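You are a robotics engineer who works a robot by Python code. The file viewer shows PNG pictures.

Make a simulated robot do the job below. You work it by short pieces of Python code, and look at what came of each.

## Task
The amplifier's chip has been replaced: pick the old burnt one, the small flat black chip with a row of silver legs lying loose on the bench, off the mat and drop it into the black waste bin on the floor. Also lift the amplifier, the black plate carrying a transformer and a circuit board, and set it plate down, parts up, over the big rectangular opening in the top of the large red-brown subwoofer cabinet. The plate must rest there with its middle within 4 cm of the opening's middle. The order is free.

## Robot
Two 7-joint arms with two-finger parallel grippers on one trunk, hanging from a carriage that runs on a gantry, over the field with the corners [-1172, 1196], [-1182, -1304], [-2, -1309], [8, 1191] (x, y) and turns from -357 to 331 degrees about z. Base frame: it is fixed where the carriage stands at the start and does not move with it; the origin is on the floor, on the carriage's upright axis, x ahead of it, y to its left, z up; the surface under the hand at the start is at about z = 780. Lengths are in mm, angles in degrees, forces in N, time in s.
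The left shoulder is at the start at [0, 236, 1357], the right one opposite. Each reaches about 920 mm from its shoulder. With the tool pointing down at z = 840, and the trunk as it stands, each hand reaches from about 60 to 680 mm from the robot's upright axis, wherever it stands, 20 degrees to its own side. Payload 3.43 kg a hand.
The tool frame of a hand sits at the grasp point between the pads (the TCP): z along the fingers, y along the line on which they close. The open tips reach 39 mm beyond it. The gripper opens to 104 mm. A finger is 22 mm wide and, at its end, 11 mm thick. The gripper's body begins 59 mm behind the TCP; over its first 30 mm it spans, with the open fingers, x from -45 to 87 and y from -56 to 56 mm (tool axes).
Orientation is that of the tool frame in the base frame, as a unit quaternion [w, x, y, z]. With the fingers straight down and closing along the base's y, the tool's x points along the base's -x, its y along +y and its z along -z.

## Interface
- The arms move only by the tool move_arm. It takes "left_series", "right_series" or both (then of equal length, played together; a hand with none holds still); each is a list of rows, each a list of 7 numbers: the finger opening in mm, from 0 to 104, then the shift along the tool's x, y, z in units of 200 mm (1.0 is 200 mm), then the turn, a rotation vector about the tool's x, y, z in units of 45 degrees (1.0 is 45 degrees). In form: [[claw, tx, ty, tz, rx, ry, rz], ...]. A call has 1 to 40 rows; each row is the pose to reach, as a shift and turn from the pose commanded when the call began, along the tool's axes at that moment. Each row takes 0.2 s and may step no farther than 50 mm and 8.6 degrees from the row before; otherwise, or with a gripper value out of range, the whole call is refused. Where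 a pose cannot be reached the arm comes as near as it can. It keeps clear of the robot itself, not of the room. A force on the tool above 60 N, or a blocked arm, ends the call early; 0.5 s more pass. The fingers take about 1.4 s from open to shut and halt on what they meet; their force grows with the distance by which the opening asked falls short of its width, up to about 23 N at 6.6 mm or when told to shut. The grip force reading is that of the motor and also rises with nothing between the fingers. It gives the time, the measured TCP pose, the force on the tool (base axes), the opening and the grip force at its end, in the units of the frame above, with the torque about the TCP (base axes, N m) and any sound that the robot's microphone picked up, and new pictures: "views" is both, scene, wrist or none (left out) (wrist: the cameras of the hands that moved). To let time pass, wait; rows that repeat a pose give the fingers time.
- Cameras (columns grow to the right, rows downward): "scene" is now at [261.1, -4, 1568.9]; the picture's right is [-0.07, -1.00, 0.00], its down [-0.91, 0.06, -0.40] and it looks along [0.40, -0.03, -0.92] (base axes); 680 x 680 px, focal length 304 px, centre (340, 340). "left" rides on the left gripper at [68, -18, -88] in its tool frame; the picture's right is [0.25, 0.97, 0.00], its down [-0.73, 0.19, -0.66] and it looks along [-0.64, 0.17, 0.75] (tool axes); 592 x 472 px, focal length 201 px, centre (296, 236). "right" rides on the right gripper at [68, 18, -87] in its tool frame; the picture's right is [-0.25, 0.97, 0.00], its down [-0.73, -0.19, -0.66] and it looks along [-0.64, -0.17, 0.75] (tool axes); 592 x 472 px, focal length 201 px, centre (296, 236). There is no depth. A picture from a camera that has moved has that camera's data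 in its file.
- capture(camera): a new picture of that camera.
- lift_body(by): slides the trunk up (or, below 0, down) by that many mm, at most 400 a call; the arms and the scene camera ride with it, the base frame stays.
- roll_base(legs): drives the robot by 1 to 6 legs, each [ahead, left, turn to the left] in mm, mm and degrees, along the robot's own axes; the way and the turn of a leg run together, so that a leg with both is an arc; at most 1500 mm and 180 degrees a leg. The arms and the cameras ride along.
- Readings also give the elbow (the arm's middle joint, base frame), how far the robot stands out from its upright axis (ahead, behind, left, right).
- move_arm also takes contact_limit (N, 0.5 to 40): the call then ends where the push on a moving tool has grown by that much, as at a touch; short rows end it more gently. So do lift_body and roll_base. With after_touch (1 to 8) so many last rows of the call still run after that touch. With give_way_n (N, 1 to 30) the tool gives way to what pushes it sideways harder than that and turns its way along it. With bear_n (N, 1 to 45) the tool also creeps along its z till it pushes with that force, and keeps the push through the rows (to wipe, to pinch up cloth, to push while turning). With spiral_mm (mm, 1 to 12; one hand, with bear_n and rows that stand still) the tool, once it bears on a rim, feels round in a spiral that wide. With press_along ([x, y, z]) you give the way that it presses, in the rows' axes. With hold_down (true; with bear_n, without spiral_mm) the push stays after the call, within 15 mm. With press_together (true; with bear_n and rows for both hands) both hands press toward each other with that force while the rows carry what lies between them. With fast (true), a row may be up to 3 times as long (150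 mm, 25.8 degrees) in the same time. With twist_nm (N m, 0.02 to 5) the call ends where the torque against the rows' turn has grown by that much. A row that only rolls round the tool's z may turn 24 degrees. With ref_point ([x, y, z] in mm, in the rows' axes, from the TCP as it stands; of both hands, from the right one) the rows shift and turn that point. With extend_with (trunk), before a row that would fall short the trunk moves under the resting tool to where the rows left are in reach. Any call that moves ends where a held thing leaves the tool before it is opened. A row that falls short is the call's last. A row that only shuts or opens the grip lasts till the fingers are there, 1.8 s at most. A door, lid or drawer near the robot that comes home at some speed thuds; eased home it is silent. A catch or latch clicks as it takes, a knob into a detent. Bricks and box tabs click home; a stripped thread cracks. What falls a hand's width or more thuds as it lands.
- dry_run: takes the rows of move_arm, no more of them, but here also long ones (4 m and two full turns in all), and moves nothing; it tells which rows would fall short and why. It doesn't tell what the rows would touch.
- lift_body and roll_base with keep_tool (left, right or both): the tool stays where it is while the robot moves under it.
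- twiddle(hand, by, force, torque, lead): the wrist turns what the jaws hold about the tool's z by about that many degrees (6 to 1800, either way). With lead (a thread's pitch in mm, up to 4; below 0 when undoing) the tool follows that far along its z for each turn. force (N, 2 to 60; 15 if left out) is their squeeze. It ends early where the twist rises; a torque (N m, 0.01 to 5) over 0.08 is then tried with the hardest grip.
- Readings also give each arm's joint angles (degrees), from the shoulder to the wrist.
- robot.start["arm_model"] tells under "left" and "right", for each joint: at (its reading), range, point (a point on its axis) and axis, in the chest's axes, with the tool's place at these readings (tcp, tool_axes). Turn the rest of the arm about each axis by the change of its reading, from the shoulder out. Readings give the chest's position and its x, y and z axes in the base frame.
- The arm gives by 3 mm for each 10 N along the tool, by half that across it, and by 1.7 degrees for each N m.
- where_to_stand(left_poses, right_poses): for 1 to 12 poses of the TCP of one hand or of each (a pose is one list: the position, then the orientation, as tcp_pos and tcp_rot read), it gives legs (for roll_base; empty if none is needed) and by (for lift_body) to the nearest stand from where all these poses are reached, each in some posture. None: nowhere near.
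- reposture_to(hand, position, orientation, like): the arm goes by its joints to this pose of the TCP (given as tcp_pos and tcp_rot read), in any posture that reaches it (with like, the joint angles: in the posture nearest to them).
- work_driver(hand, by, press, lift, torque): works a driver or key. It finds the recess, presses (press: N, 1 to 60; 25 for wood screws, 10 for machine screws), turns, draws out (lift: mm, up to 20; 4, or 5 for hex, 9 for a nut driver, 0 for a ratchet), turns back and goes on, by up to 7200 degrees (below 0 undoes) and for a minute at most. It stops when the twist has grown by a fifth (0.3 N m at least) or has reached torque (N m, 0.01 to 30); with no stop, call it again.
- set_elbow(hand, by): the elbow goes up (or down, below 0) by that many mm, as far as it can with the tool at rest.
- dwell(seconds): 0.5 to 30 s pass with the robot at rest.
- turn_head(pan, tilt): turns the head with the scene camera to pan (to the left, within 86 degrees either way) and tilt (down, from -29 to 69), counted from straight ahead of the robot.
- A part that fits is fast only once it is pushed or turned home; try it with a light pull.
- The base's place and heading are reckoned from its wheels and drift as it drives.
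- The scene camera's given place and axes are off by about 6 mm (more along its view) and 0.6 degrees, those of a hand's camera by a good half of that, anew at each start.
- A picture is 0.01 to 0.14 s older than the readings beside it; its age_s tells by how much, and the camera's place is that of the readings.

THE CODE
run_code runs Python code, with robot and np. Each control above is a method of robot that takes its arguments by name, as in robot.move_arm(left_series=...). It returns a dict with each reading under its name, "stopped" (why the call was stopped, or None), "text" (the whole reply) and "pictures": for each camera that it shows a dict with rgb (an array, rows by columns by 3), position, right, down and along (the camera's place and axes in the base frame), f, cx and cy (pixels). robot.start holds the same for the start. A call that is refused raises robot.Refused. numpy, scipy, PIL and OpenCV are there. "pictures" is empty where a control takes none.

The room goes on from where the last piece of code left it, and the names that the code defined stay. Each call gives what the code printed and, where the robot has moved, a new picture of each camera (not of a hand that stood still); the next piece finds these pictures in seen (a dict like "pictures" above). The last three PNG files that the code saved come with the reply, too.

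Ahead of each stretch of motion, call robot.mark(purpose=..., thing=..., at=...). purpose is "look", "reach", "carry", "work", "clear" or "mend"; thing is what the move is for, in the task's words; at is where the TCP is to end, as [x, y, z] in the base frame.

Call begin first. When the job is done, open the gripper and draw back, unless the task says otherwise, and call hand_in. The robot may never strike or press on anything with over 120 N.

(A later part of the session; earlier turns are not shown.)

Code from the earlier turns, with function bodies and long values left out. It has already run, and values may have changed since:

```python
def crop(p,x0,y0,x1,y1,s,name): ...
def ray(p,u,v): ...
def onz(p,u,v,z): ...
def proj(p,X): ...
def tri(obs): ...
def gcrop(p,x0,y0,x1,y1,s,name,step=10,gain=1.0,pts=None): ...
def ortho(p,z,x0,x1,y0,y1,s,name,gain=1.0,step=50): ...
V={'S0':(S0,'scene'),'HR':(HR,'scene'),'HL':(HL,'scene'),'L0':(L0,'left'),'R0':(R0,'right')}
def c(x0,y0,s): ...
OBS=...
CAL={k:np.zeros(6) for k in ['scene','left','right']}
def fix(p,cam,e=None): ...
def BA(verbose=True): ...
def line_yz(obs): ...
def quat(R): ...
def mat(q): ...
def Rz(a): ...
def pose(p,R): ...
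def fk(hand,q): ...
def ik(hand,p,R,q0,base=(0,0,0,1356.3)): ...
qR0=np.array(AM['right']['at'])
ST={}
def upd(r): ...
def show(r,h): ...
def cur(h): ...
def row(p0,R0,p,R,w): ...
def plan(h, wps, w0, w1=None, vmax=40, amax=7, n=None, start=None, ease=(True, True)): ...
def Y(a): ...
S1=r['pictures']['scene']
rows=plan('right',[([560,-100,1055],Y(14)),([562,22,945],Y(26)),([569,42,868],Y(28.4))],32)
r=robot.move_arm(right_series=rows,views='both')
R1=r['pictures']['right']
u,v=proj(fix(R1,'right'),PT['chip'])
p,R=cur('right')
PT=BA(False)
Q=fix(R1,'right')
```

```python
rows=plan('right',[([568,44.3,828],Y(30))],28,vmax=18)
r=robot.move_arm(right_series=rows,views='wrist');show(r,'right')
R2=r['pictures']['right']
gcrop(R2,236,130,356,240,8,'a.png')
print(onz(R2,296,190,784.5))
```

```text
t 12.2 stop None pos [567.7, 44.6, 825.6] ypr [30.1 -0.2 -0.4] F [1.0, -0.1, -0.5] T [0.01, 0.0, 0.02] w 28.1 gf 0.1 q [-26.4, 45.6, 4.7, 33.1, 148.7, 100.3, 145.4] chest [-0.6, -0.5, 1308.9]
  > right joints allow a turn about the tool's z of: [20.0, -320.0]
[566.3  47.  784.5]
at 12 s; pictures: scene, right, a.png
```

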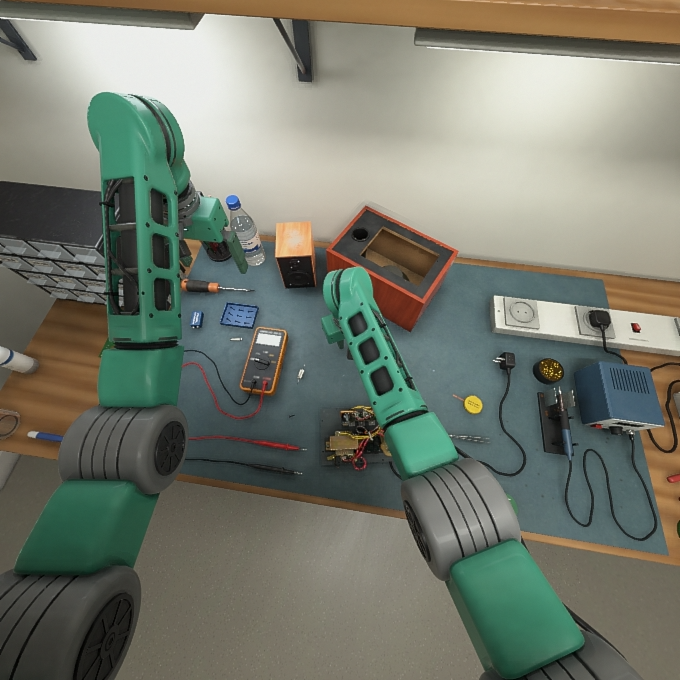

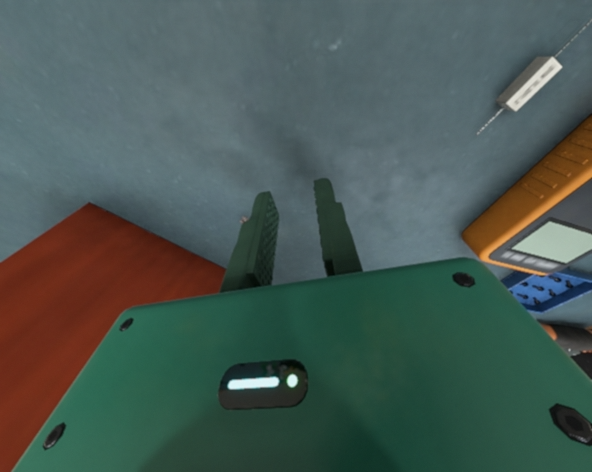

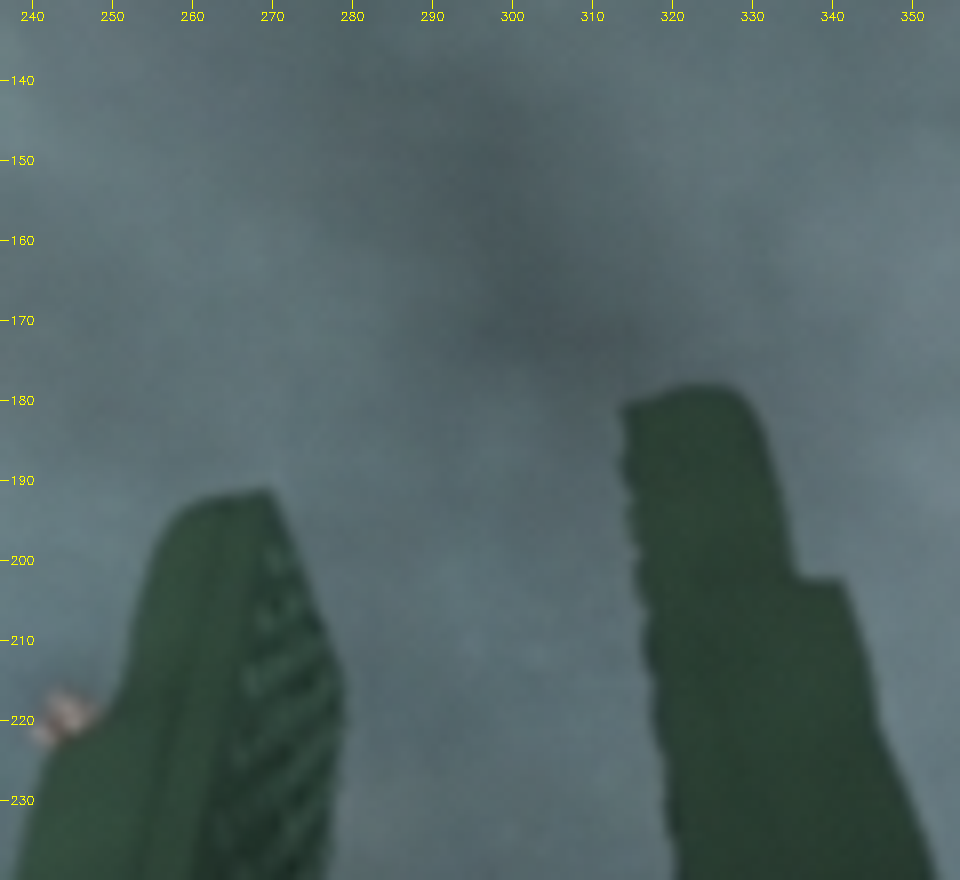

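```python
L2=robot.capture(camera='left')['pictures']['left']
S3=robot.capture(camera='scene')['pictures']['scene']
R2=robot.capture(camera='right')['pictures']['right']
gcrop(L2,0,0,170,130,6,'a.png',gain=1.2)
gcrop(S3,300,290,420,400,8,'b.png',gain=1.2)
gcrop(R2,200,170,320,290,8,'c.png',gain=1.2)
print(onz(R2,244,219,782))
```

```text
[603.9  13.8 782. ]
at 12 s; pictures: a.png, b.png, c.png
```

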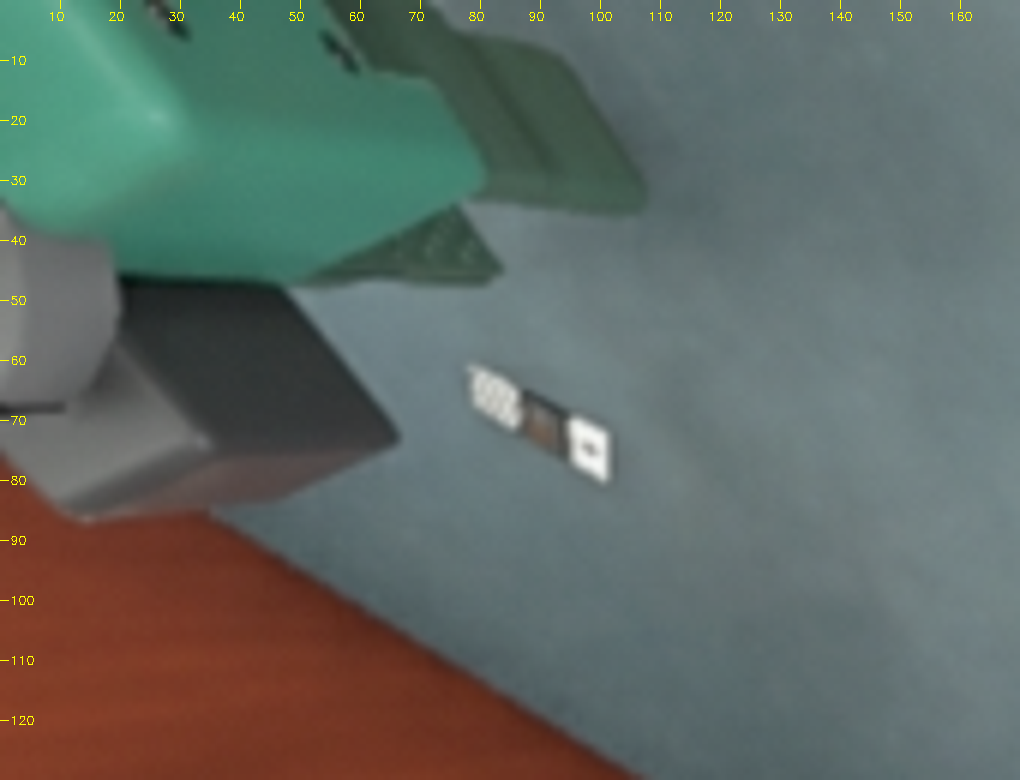

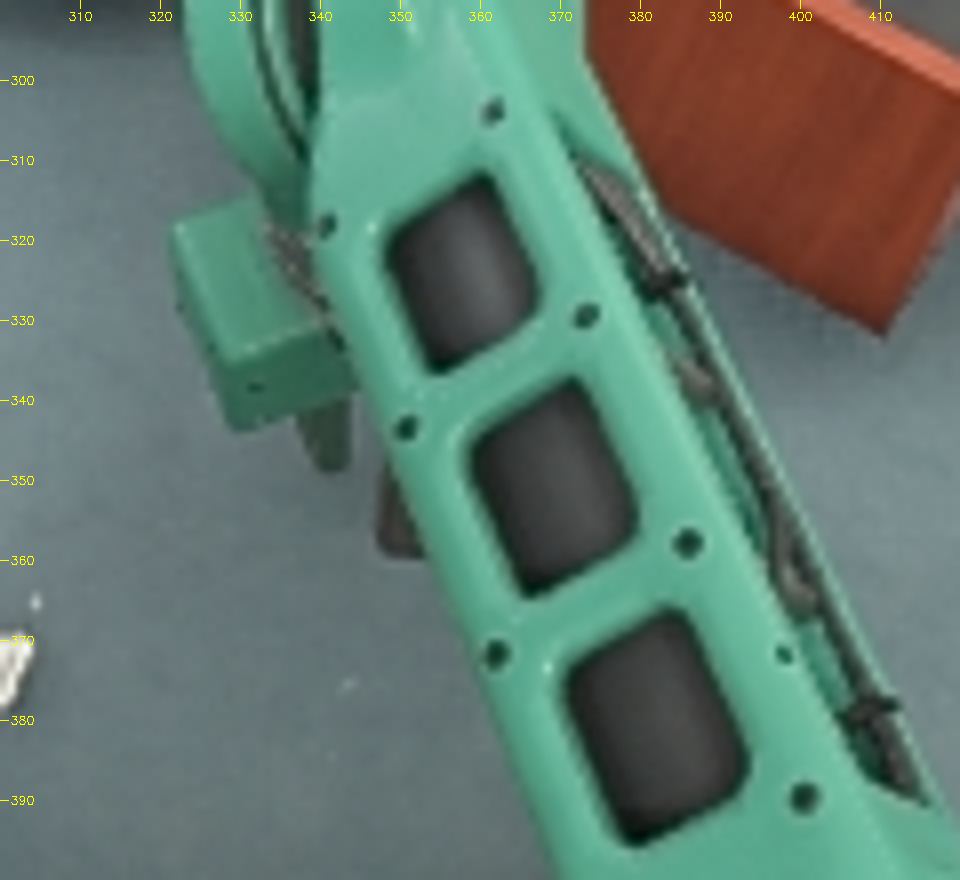

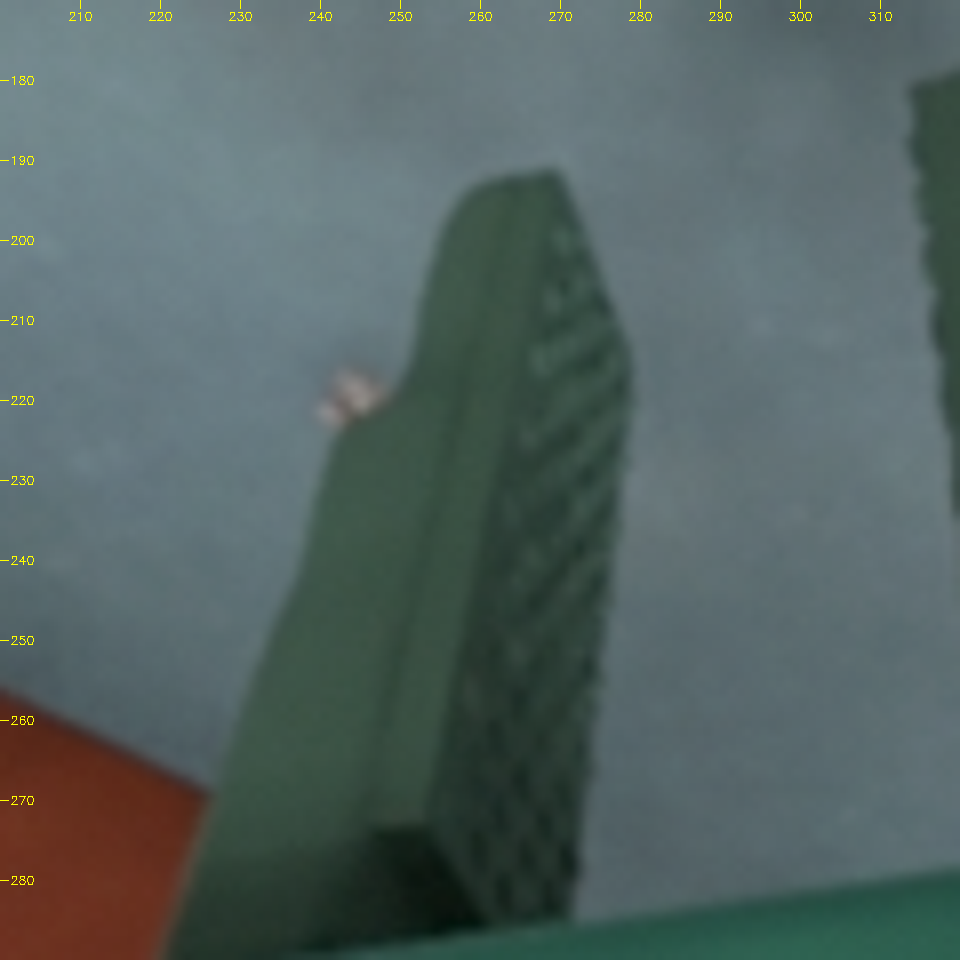

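```python
Q=fix(L2,'left')
b=onz(Q,90.7,70.5,784.5);t=onz(Q,98.5,74.7,781.5);l=onz(Q,79.5,64.5,782.5)
print(b,t,l,np.degrees(np.arctan2(*(t-l)[1::-1])))
for a,c_ in [((95,68.5),(101.7,71.5)),((95,76.3),(101.3,80.5)),((87.5,64.8),(101.7,71.5)),((87,72),(101.3,80.5))]:
    A=onz(Q,*a,782);B=onz(Q,*c_,782);print(np.degrees(np.arctan2(*(B-A)[1::-1])))
L1=seen['left'] if 'left' in seen else None
nrm=np.array([-0.895,0.446]);print('dist to cabinet face',(b[:2]-PT['cNRb'][:2])@nrm)
p,R=cur('right')
for uv in [(66.7,73),(47,47),(34,73),(13,86)]:
    o,d=ray(Q,*uv)
    print(uv,[R.T@(o+d*(z-o[2])/d[2]-p) for z in (890,910,930,950)])
ortho(Q,783,540,660,-20,100,7,'a.png',step=10)
gcrop(S1,530,150,680,310,6,'b.png')
```

```text
[614.8  19.1 784.5] [618.   25.9 781.5] [611.8   5.  782.5] 73.57162383226148
80.57565456353224
66.03535540003003
79.10356514855971
70.61927166280628
dist to cabinet face 76.56465043736375
(66.7, 73) [array([-42.4,   9. , -64.5]), array([-46.4,  26. , -84.6]), array([ -50.5,   43. , -104.8]), array([ -54.5,   60.1, -124.9])]
(47, 47) [array([-22.6,  10. , -64.5]), array([-28.2,  26.9, -84.6]), array([ -33.7,   43.9, -104.8]), array([ -39.3,   60.8, -124.9])]
(34, 73) [array([-33.5, -22.9, -64.2]), array([-38.2,  -3.5, -84.4]), array([ -42.9,   16. , -104.5]), array([ -47.7,   35.4, -124.7])]
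(13, 86) [array([-35.4, -55.6, -63.9]), array([-40. , -33.7, -84.1]), array([ -44.6,  -11.8, -104.3]), array([ -49.1,   10.1, -124.5])]
at 12 s; pictures: a.png, b.png
```

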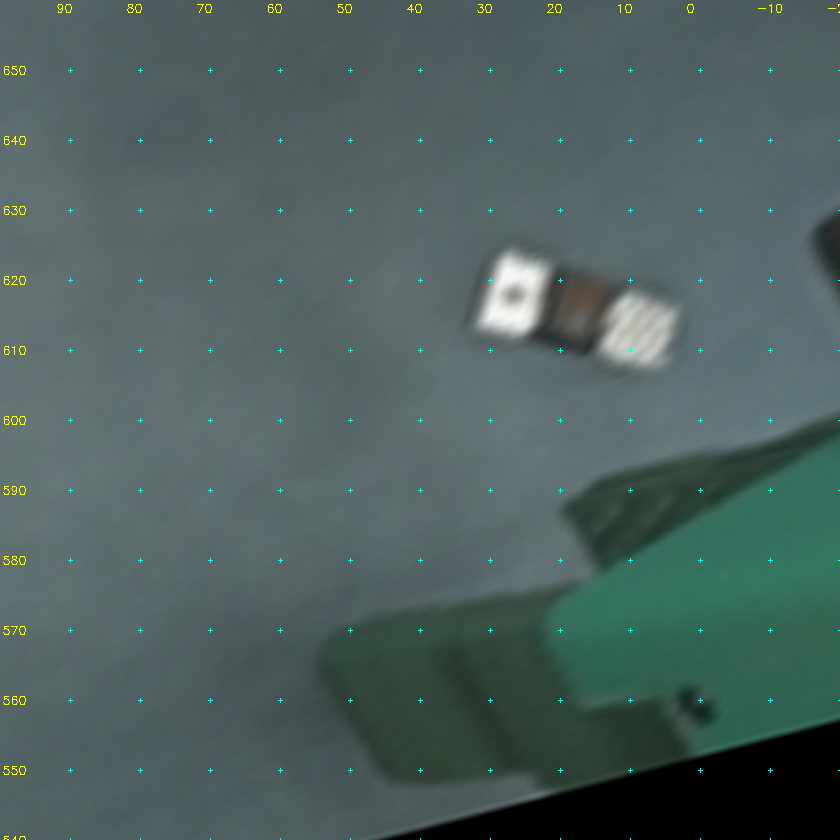

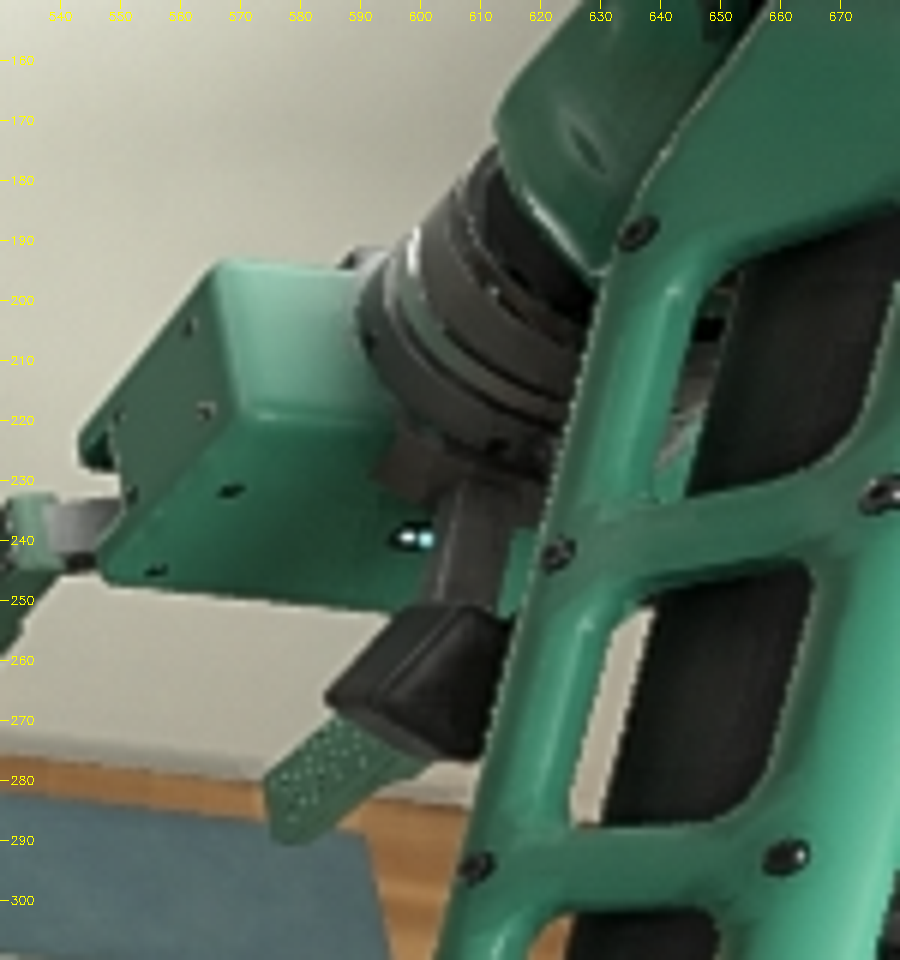

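```python
p,R=cur('right')
QS=fix(S3,'scene');QL=fix(L2,'left')
# draw an assumed gripper box into both views
def box(x0,x1,y0,y1,z0,z1): return [p+R@np.array([x,y,z]) for x in(x0,x1) for y in(y0,y1) for z in(z0,z1)]
B=box(-20,20,-56,56,-59,-120)+[p+R@np.array([x,y,39]) for x in(-11,11) for y in(14,25)]
gcrop(QS,300,290,380,370,10,'a.png',pts=B)
gcrop(QL,0,0,170,130,6,'b.png',pts=B)
for cz in (1308,1258,1238,1218,1200):
    print(cz,[ (np.round(q),round(e,1)) for q,e,_ in [ik('right',[613,20,z],Y(74),np.array(ST['right_joint angles']),(0,0,0,cz)) for z in (817,955)]])
```

```text
1308 [(array([-23.,  67., -13.,  19., 155.,  85., 104.]), np.float64(11.1)), (array([-23.,  49.,  20.,  26., 141., 116.,  90.]), np.float64(0.0))]
1258 [(array([-23.,  60.,   0.,  21., 150.,  97.,  99.]), np.float64(0.0)), (array([-23.,  48.,  28.,  22., 138., 123.,  86.]), np.float64(0.0))]
1238 [(array([-23.,  55.,   6.,  24., 148., 103.,  97.]), np.float64(0.0)), (array([-23.,  49.,  32.,  20., 136., 124.,  85.]), np.float64(0.0))]
1218 [(array([-23.,  52.,  11.,  26., 146., 107.,  94.]), np.float64(0.0)), (array([-23.,  49.,  35.,  17., 135., 126.,  84.]), np.float64(0.0))]
1200 [(array([-23.,  50.,  14.,  26., 144., 111.,  93.]), np.float64(0.0)), (array([-23.,  51.,  38.,  13., 135., 127.,  83.]), np.float64(0.0))]
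at 12 s; pictures: a.png, b.png
```

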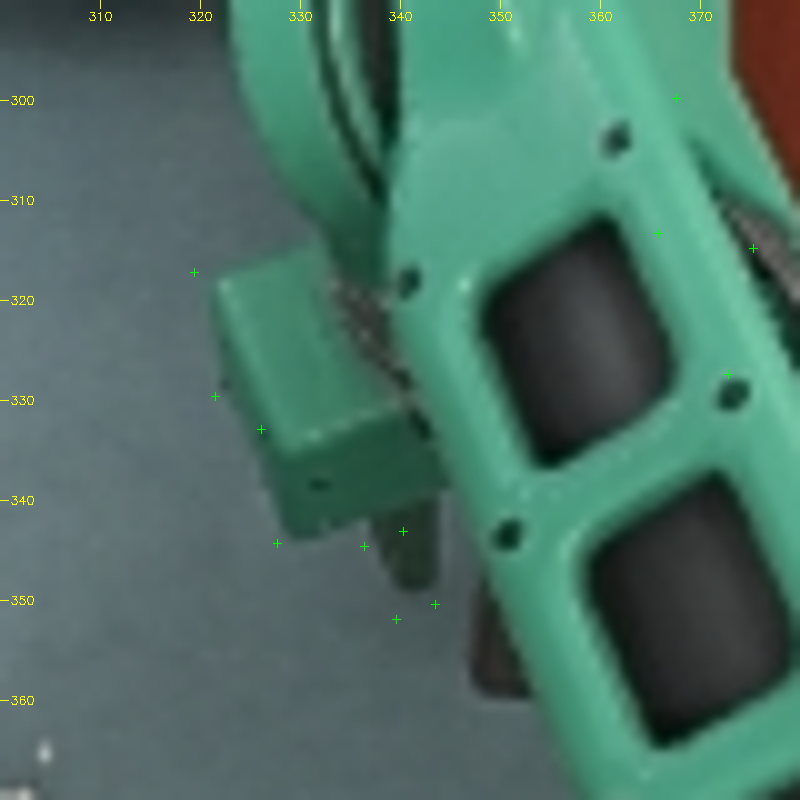

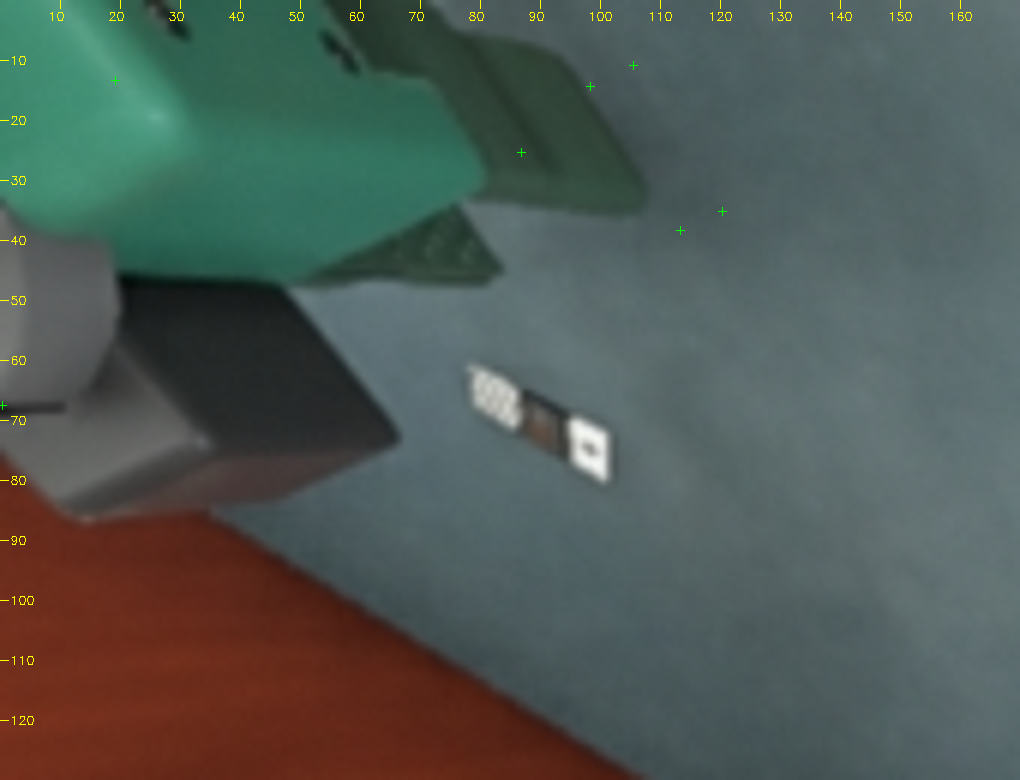

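```python
robot.mark(purpose="mend",thing="old burnt chip",at=[610,24,819])
rows=plan('right',[([572,43,862],Y(38)),([607,25,935],Y(74))],28)
r=robot.move_arm(right_series=rows,views='none');show(r,'right')
r=robot.lift_body(by=-70);show(r,'right')
R3=robot.capture(camera='right')['pictures']['right']
gcrop(R3,236,120,356,240,8,'a.png')
```

```text
t 14.4 stop None pos [606.9, 24.9, 936.7] ypr [74.2 -0.3  0. ] F [1.1, 0.0, 0.0] T [-0.03, -0.01, 0.0] w 28.1 gf 0.0 q [-23.2, 48.3, 14.7, 31.0, 141.8, 115.1, 90.8] chest [-0.5, -0.6, 1308.9]
  > right joints allow a turn about the tool's z of: [80.0, -270.0]
t 15.9 stop None pos [608.4, 25.0, 867.4] ypr [74.2 -0.3  0. ] F [-1.5, 0.0, -0.5] T [-0.02, 0.03, -0.03] w 28.1 gf 0.0 q [-23.2, 48.8, 13.6, 31.6, 141.9, 115.0, 90.9] chest [-0.6, 0.7, 1240.5]
at 16 s; pictures: scene, right, left, a.png
```

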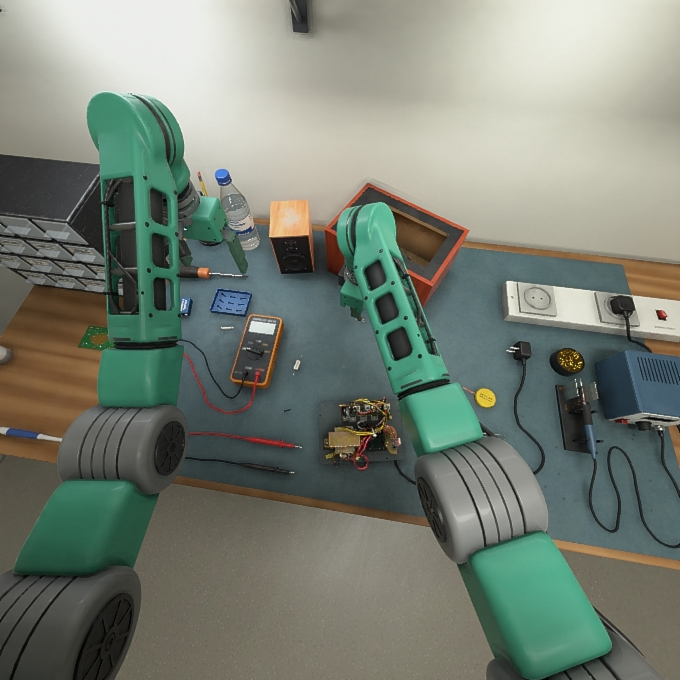

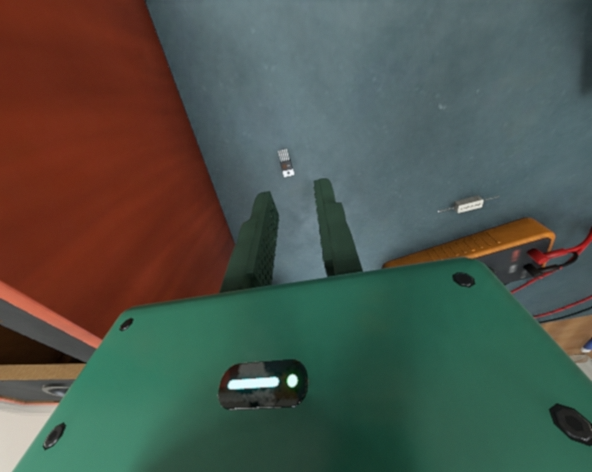

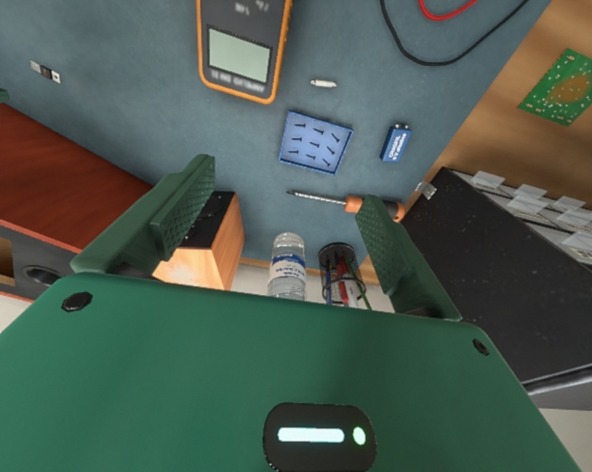

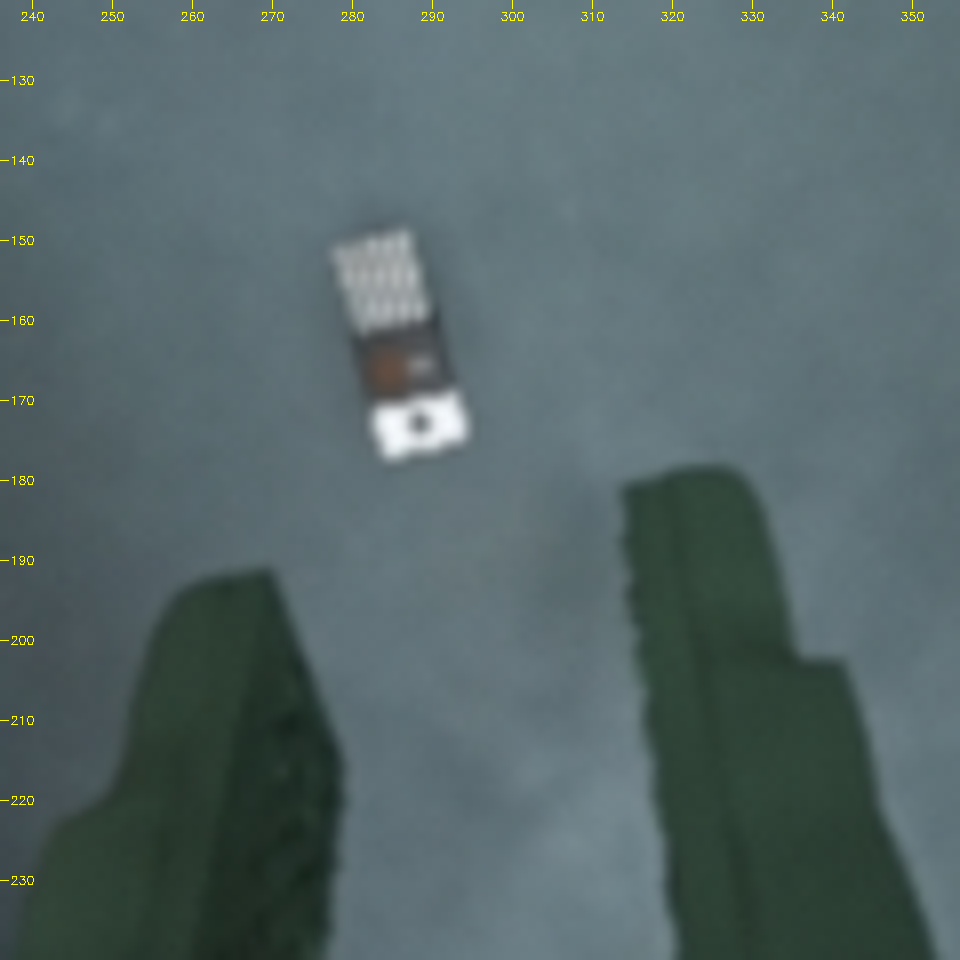

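```python
p,R=cur('right')
for nm,Q in (('raw',R3),('fix',fix(R3,'right'))):
    b=onz(Q,286.4,165.5,784.5);t=onz(Q,288.5,172.9,781.5);l=onz(Q,282.4,150,782.5)
    print(nm,b,t,l,np.degrees(np.arctan2(*(t-l)[1::-1])))
    A=onz(Q,146,0,780);B=onz(Q,233,240,780);d=(B-A)/np.linalg.norm(B-A);print(' cab',A,B,np.cross(d,b-A)[2])
```

```text
raw [614.   19.9 784.5] [616.7  27.5 781.5] [610.4   7.9 782.5] 72.02243230817592
 cab [632.5 -99.8 780. ] [716.6  64.6 780. ] 70.98425854257485
fix [617.2  20.  784.5] [620.   28.  781.5] [613.4   7.2 782.5] 72.31501928375998
 cab [ 637.4 -106.8  780. ] [726.   68.1 780. ] 75.31072877385718
at 16 s; pictures: none, as the robot has not moved
```

```python
robot.mark(purpose="reach",thing="old burnt chip",at=[615,21,819])
rows=plan('right',[([614.5,21,845],Y(72.3)),([614.7,21,829],Y(72.2))],28,vmax=16)
r=robot.move_arm(right_series=rows,views='wrist');show(r,'right')
R4=r['pictures']['right']
gcrop(R4,236,130,356,240,8,'a.png')
```

```text
t 17.4 stop None pos [615.1, 21.0, 827.4] ypr [72.3 -0.   0.2] F [0.0, 0.4, -0.4] T [-0.01, 0.0, 0.0] w 28.1 gf 0.0 q [-22.7, 54.9, 5.3, 26.9, 146.8, 105.3, 97.1] chest [-0.7, 0.7, 1240.5]
  > right joints allow a turn about the tool's z of: [70.0, -270.0]
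at 17 s; pictures: scene, right, a.png
```

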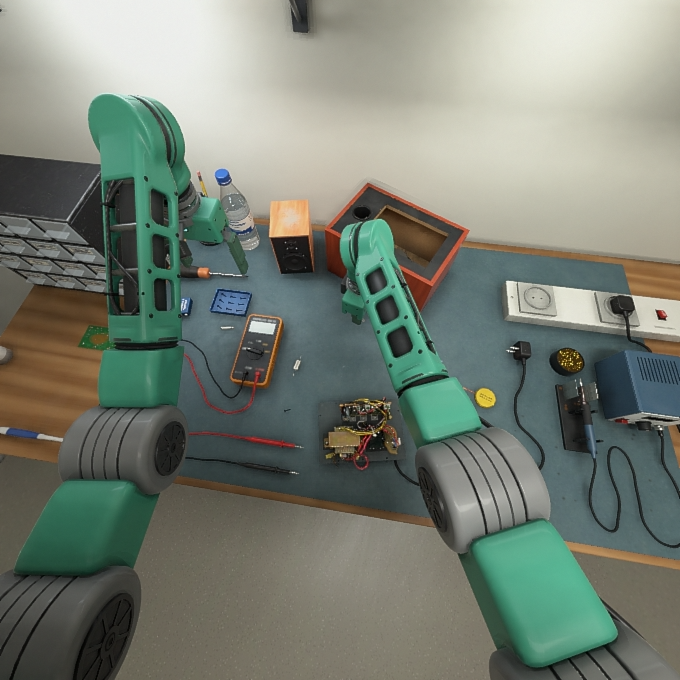

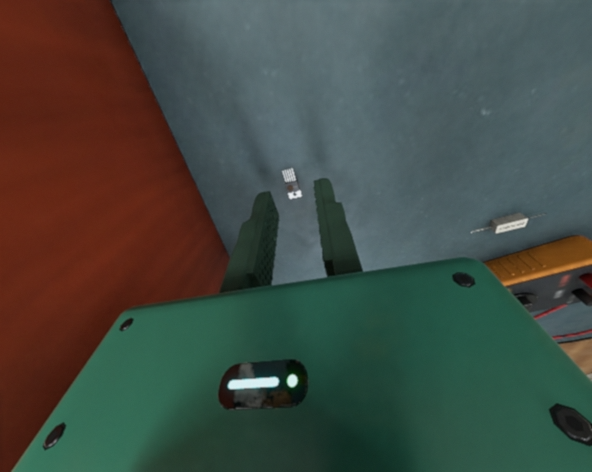

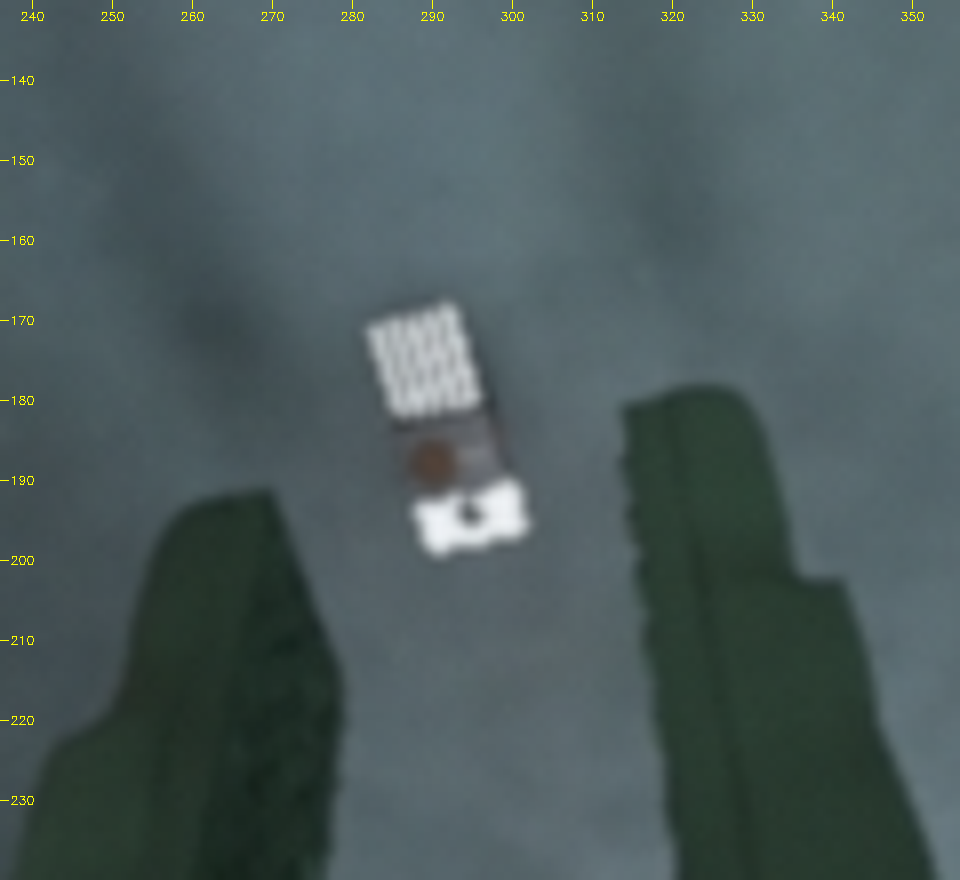

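```python
print(tri([(R3,288.5,172.9),(R4,294.8,194.2)]),onz(R4,292.3,186.8,784.5))
rows=[[28,0,0,d/200,0,0,0] for d in np.arange(2,22.1,2)]+[[28,0,0,(22-0.8)/200,0,0,0]]
r=robot.move_arm(right_series=rows,contact_limit=3,after_touch=1,views='wrist');show(r,'right')
gcrop(r['pictures']['right'],236,130,356,240,8,'a.png')
```

```text
(array([619.1,  29.9, 774.3]), [array([-0.5,  0.1]), array([ 0.6, -0.1])]) [614.7  19.  784.5]
t 20.3 stop None pos [611.9, 20.6, 807.8] ypr [72.3 -0.   0.2] F [-0.3, 0.0, 0.0] T [-0.06, -0.01, 0.0] w 28.1 gf 0.0 q [-22.7, 57.9, 0.9, 24.4, 149.2, 100.0, 99.5] chest [-0.8, 0.7, 1240.5]
  > right joints allow a turn about the tool's z of: [70.0, -270.0]
at 20 s; pictures: scene, right, a.png
```

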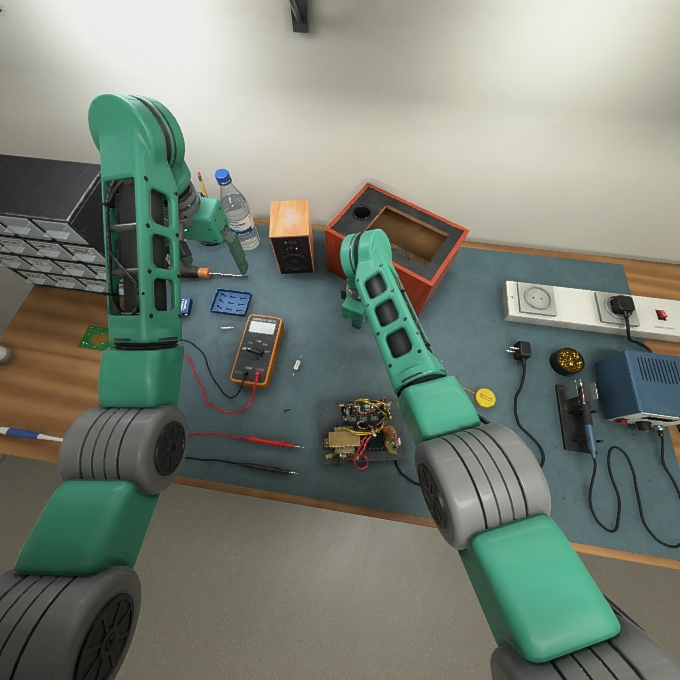

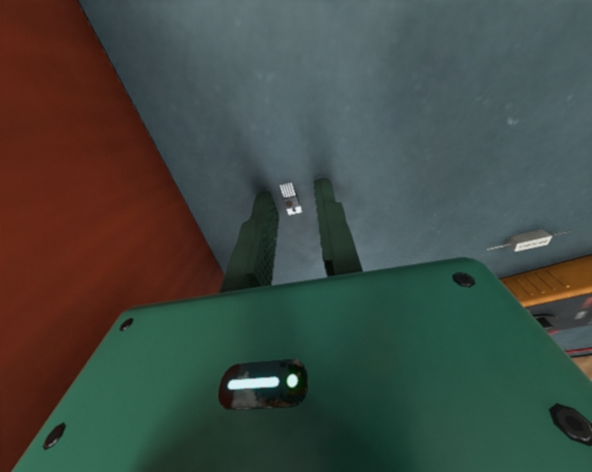

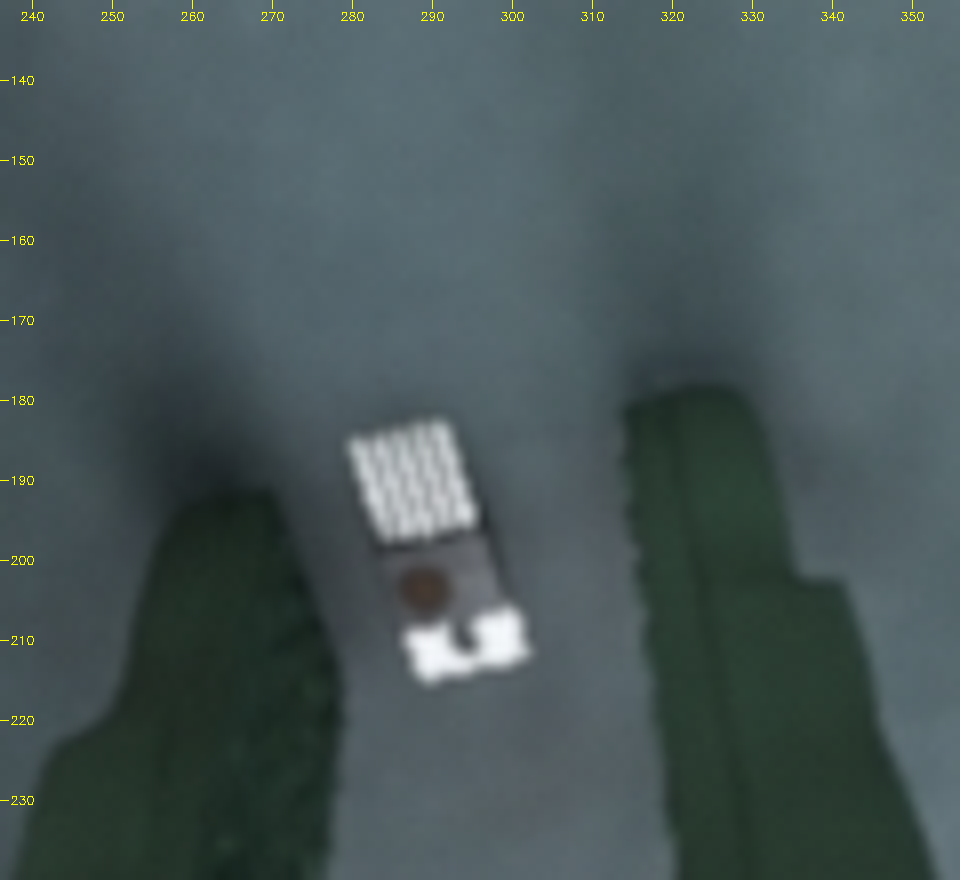

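```python
R5=r['pictures']['right']
X,e=tri([(R3,285.0,166.3),(R4,290.1,187.6),(R5,289.1,203.6)]);p,R=cur('right');print(X,e,R.T@(X-p))
rows=[[28,0,-min(d,3)/3*1.8/200,d/200,0,0,0] for d in np.arange(1.5,13.6,1.5)]
rows.append([28,0,-1.8/200,(13.5-0.8)/200,0,0,0])
r=robot.move_arm(right_series=rows,contact_limit=3,after_touch=1,views='wrist');show(r,'right')
gcrop(r['pictures']['right'],236,130,356,240,8,'a.png')
```

```text
[617.9  21.8 777.7] [array([-0.9,  0.1]), array([ 0.8, -0.2]), array([0.1, 0. ])] [-2.9 -5.3 30.2]
t 22.1 stop None pos [615.8, 19.4, 806.5] ypr [72.3 -0.   0.2] F [0.2, 0.6, 0.2] T [-0.01, 0.01, 0.02] w 28.1 gf 0.1 q [-22.6, 59.9, -0.7, 23.0, 149.8, 98.7, 100.0] chest [-0.8, 0.6, 1240.4]
  > right joints allow a turn about the tool's z of: [70.0, -270.0]
  > a touch in row 4; it went on from row 10
at 22 s; pictures: scene, a.png
```

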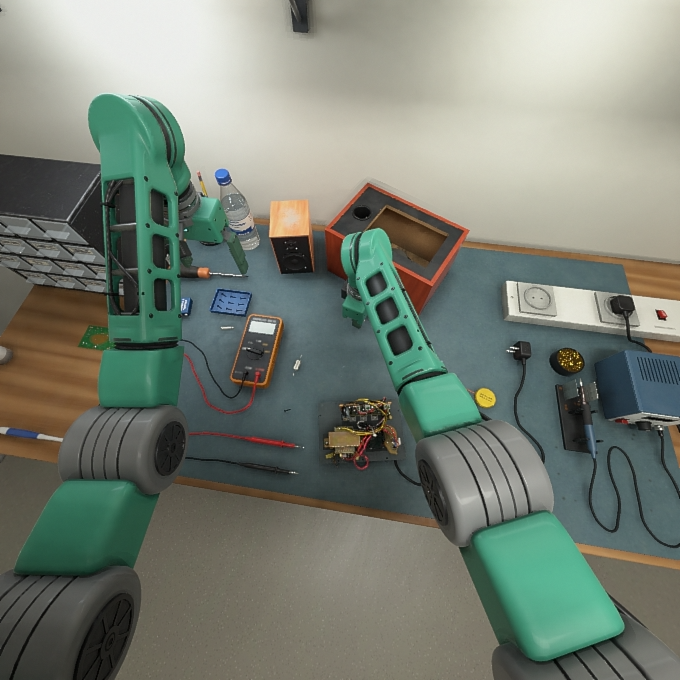

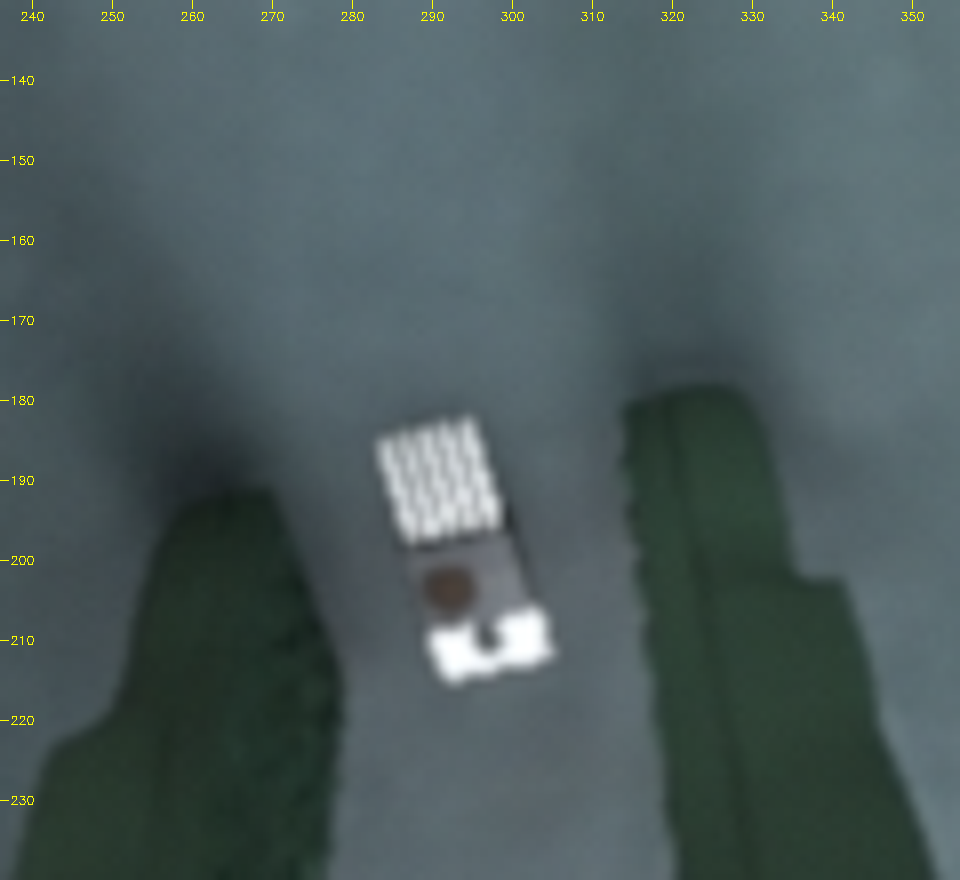

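```python
r=robot.move_arm(right_series=[[0,0,0,0,0,0,0]],views='wrist');show(r,'right')
gcrop(r['pictures']['right'],236,130,356,240,8,'a.png')
```

```text
t 23.0 stop None pos [615.7, 19.4, 806.4] ypr [71.9 -0.   0.2] F [-0.1, 0.0, 0.5] T [-0.01, -0.01, 0.01] w 0.0 gf 20.2 q [-22.6, 59.9, -0.7, 23.0, 149.8, 98.7, 100.5] chest [-0.8, 0.7, 1240.4]
  > right joints allow a turn about the tool's z of: [70.0, -270.0]
at 23 s; pictures: scene, right, a.png
```

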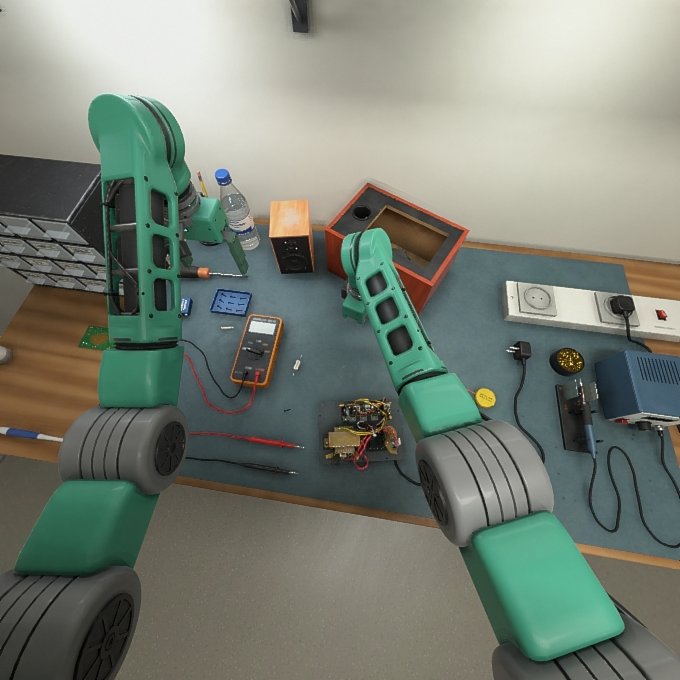

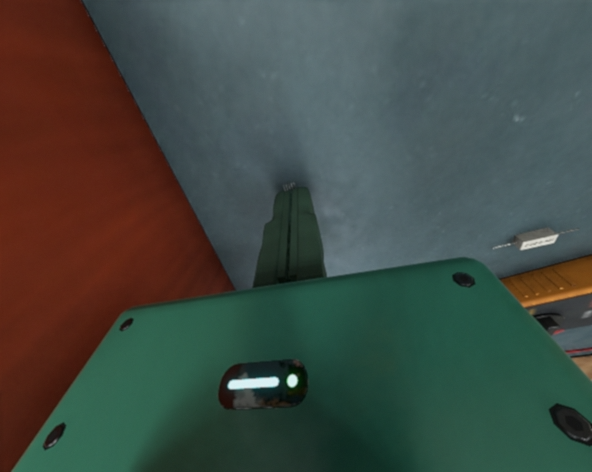

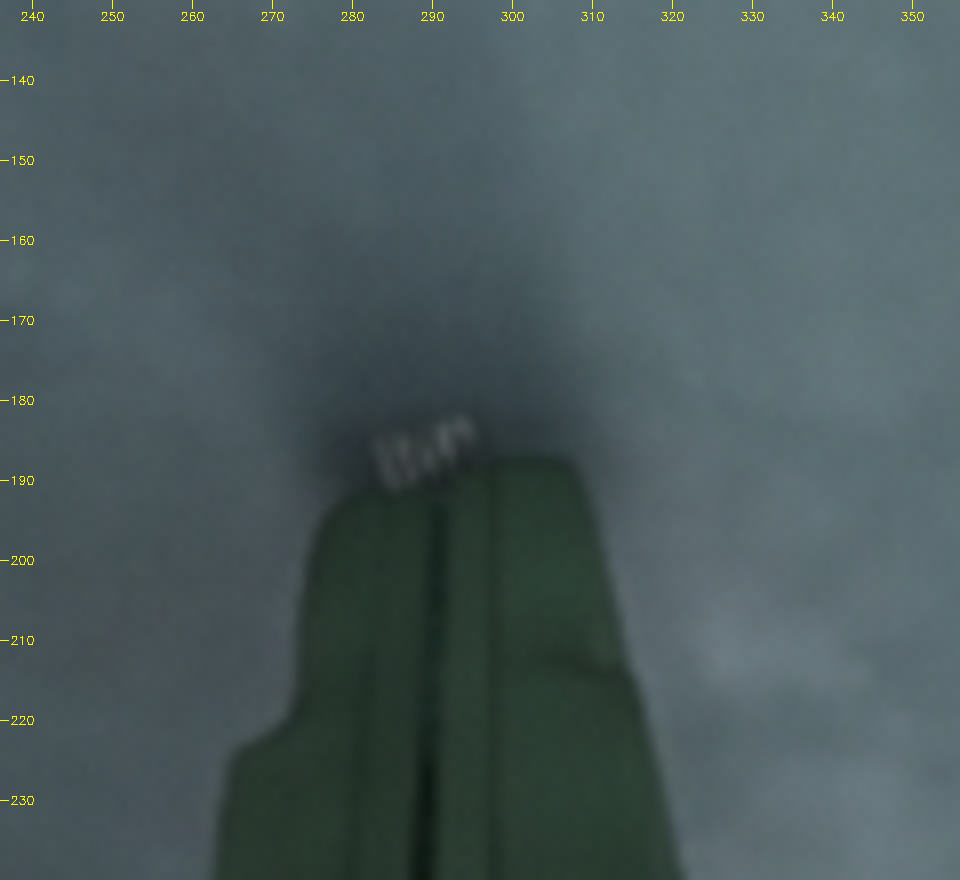

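```python
robot.mark(purpose="mend",thing="old burnt chip",at=[616,19,802])
rows=[[15,0,0,0,0,0,0]]+[[15,0,0,d/200,0,0,0] for d in np.arange(1,10.1,1)]
r=robot.move_arm(right_series=rows,contact_limit=3,views='wrist');show(r,'right')
gcrop(r['pictures']['right'],236,130,356,240,8,'a.png')
```

```text
t 24.3 stop stopped in row 1 (right hand): the force on the tool changed by as much as was asked; the commanded pose now lies on the row's line, as far along as the tool got pos [615.8, 19.4, 806.4] ypr [71.9 -0.   0.2] F [0.4, -0.4, 0.1] T [-0.01, 0.0, -0.02] w 14.7 gf 0.0 q [-22.6, 59.9, -0.7, 23.0, 149.8, 98.7, 100.5] chest [-0.8, 0.7, 1240.4]
  > right joints allow a turn about the tool's z of: [70.0, -270.0]
  > stopped in row 1 (right hand): the force on the tool changed by as much as was asked; the commanded pose now lies on the row's line, as far along as the tool got
at 24 s; pictures: scene, right, a.png
```

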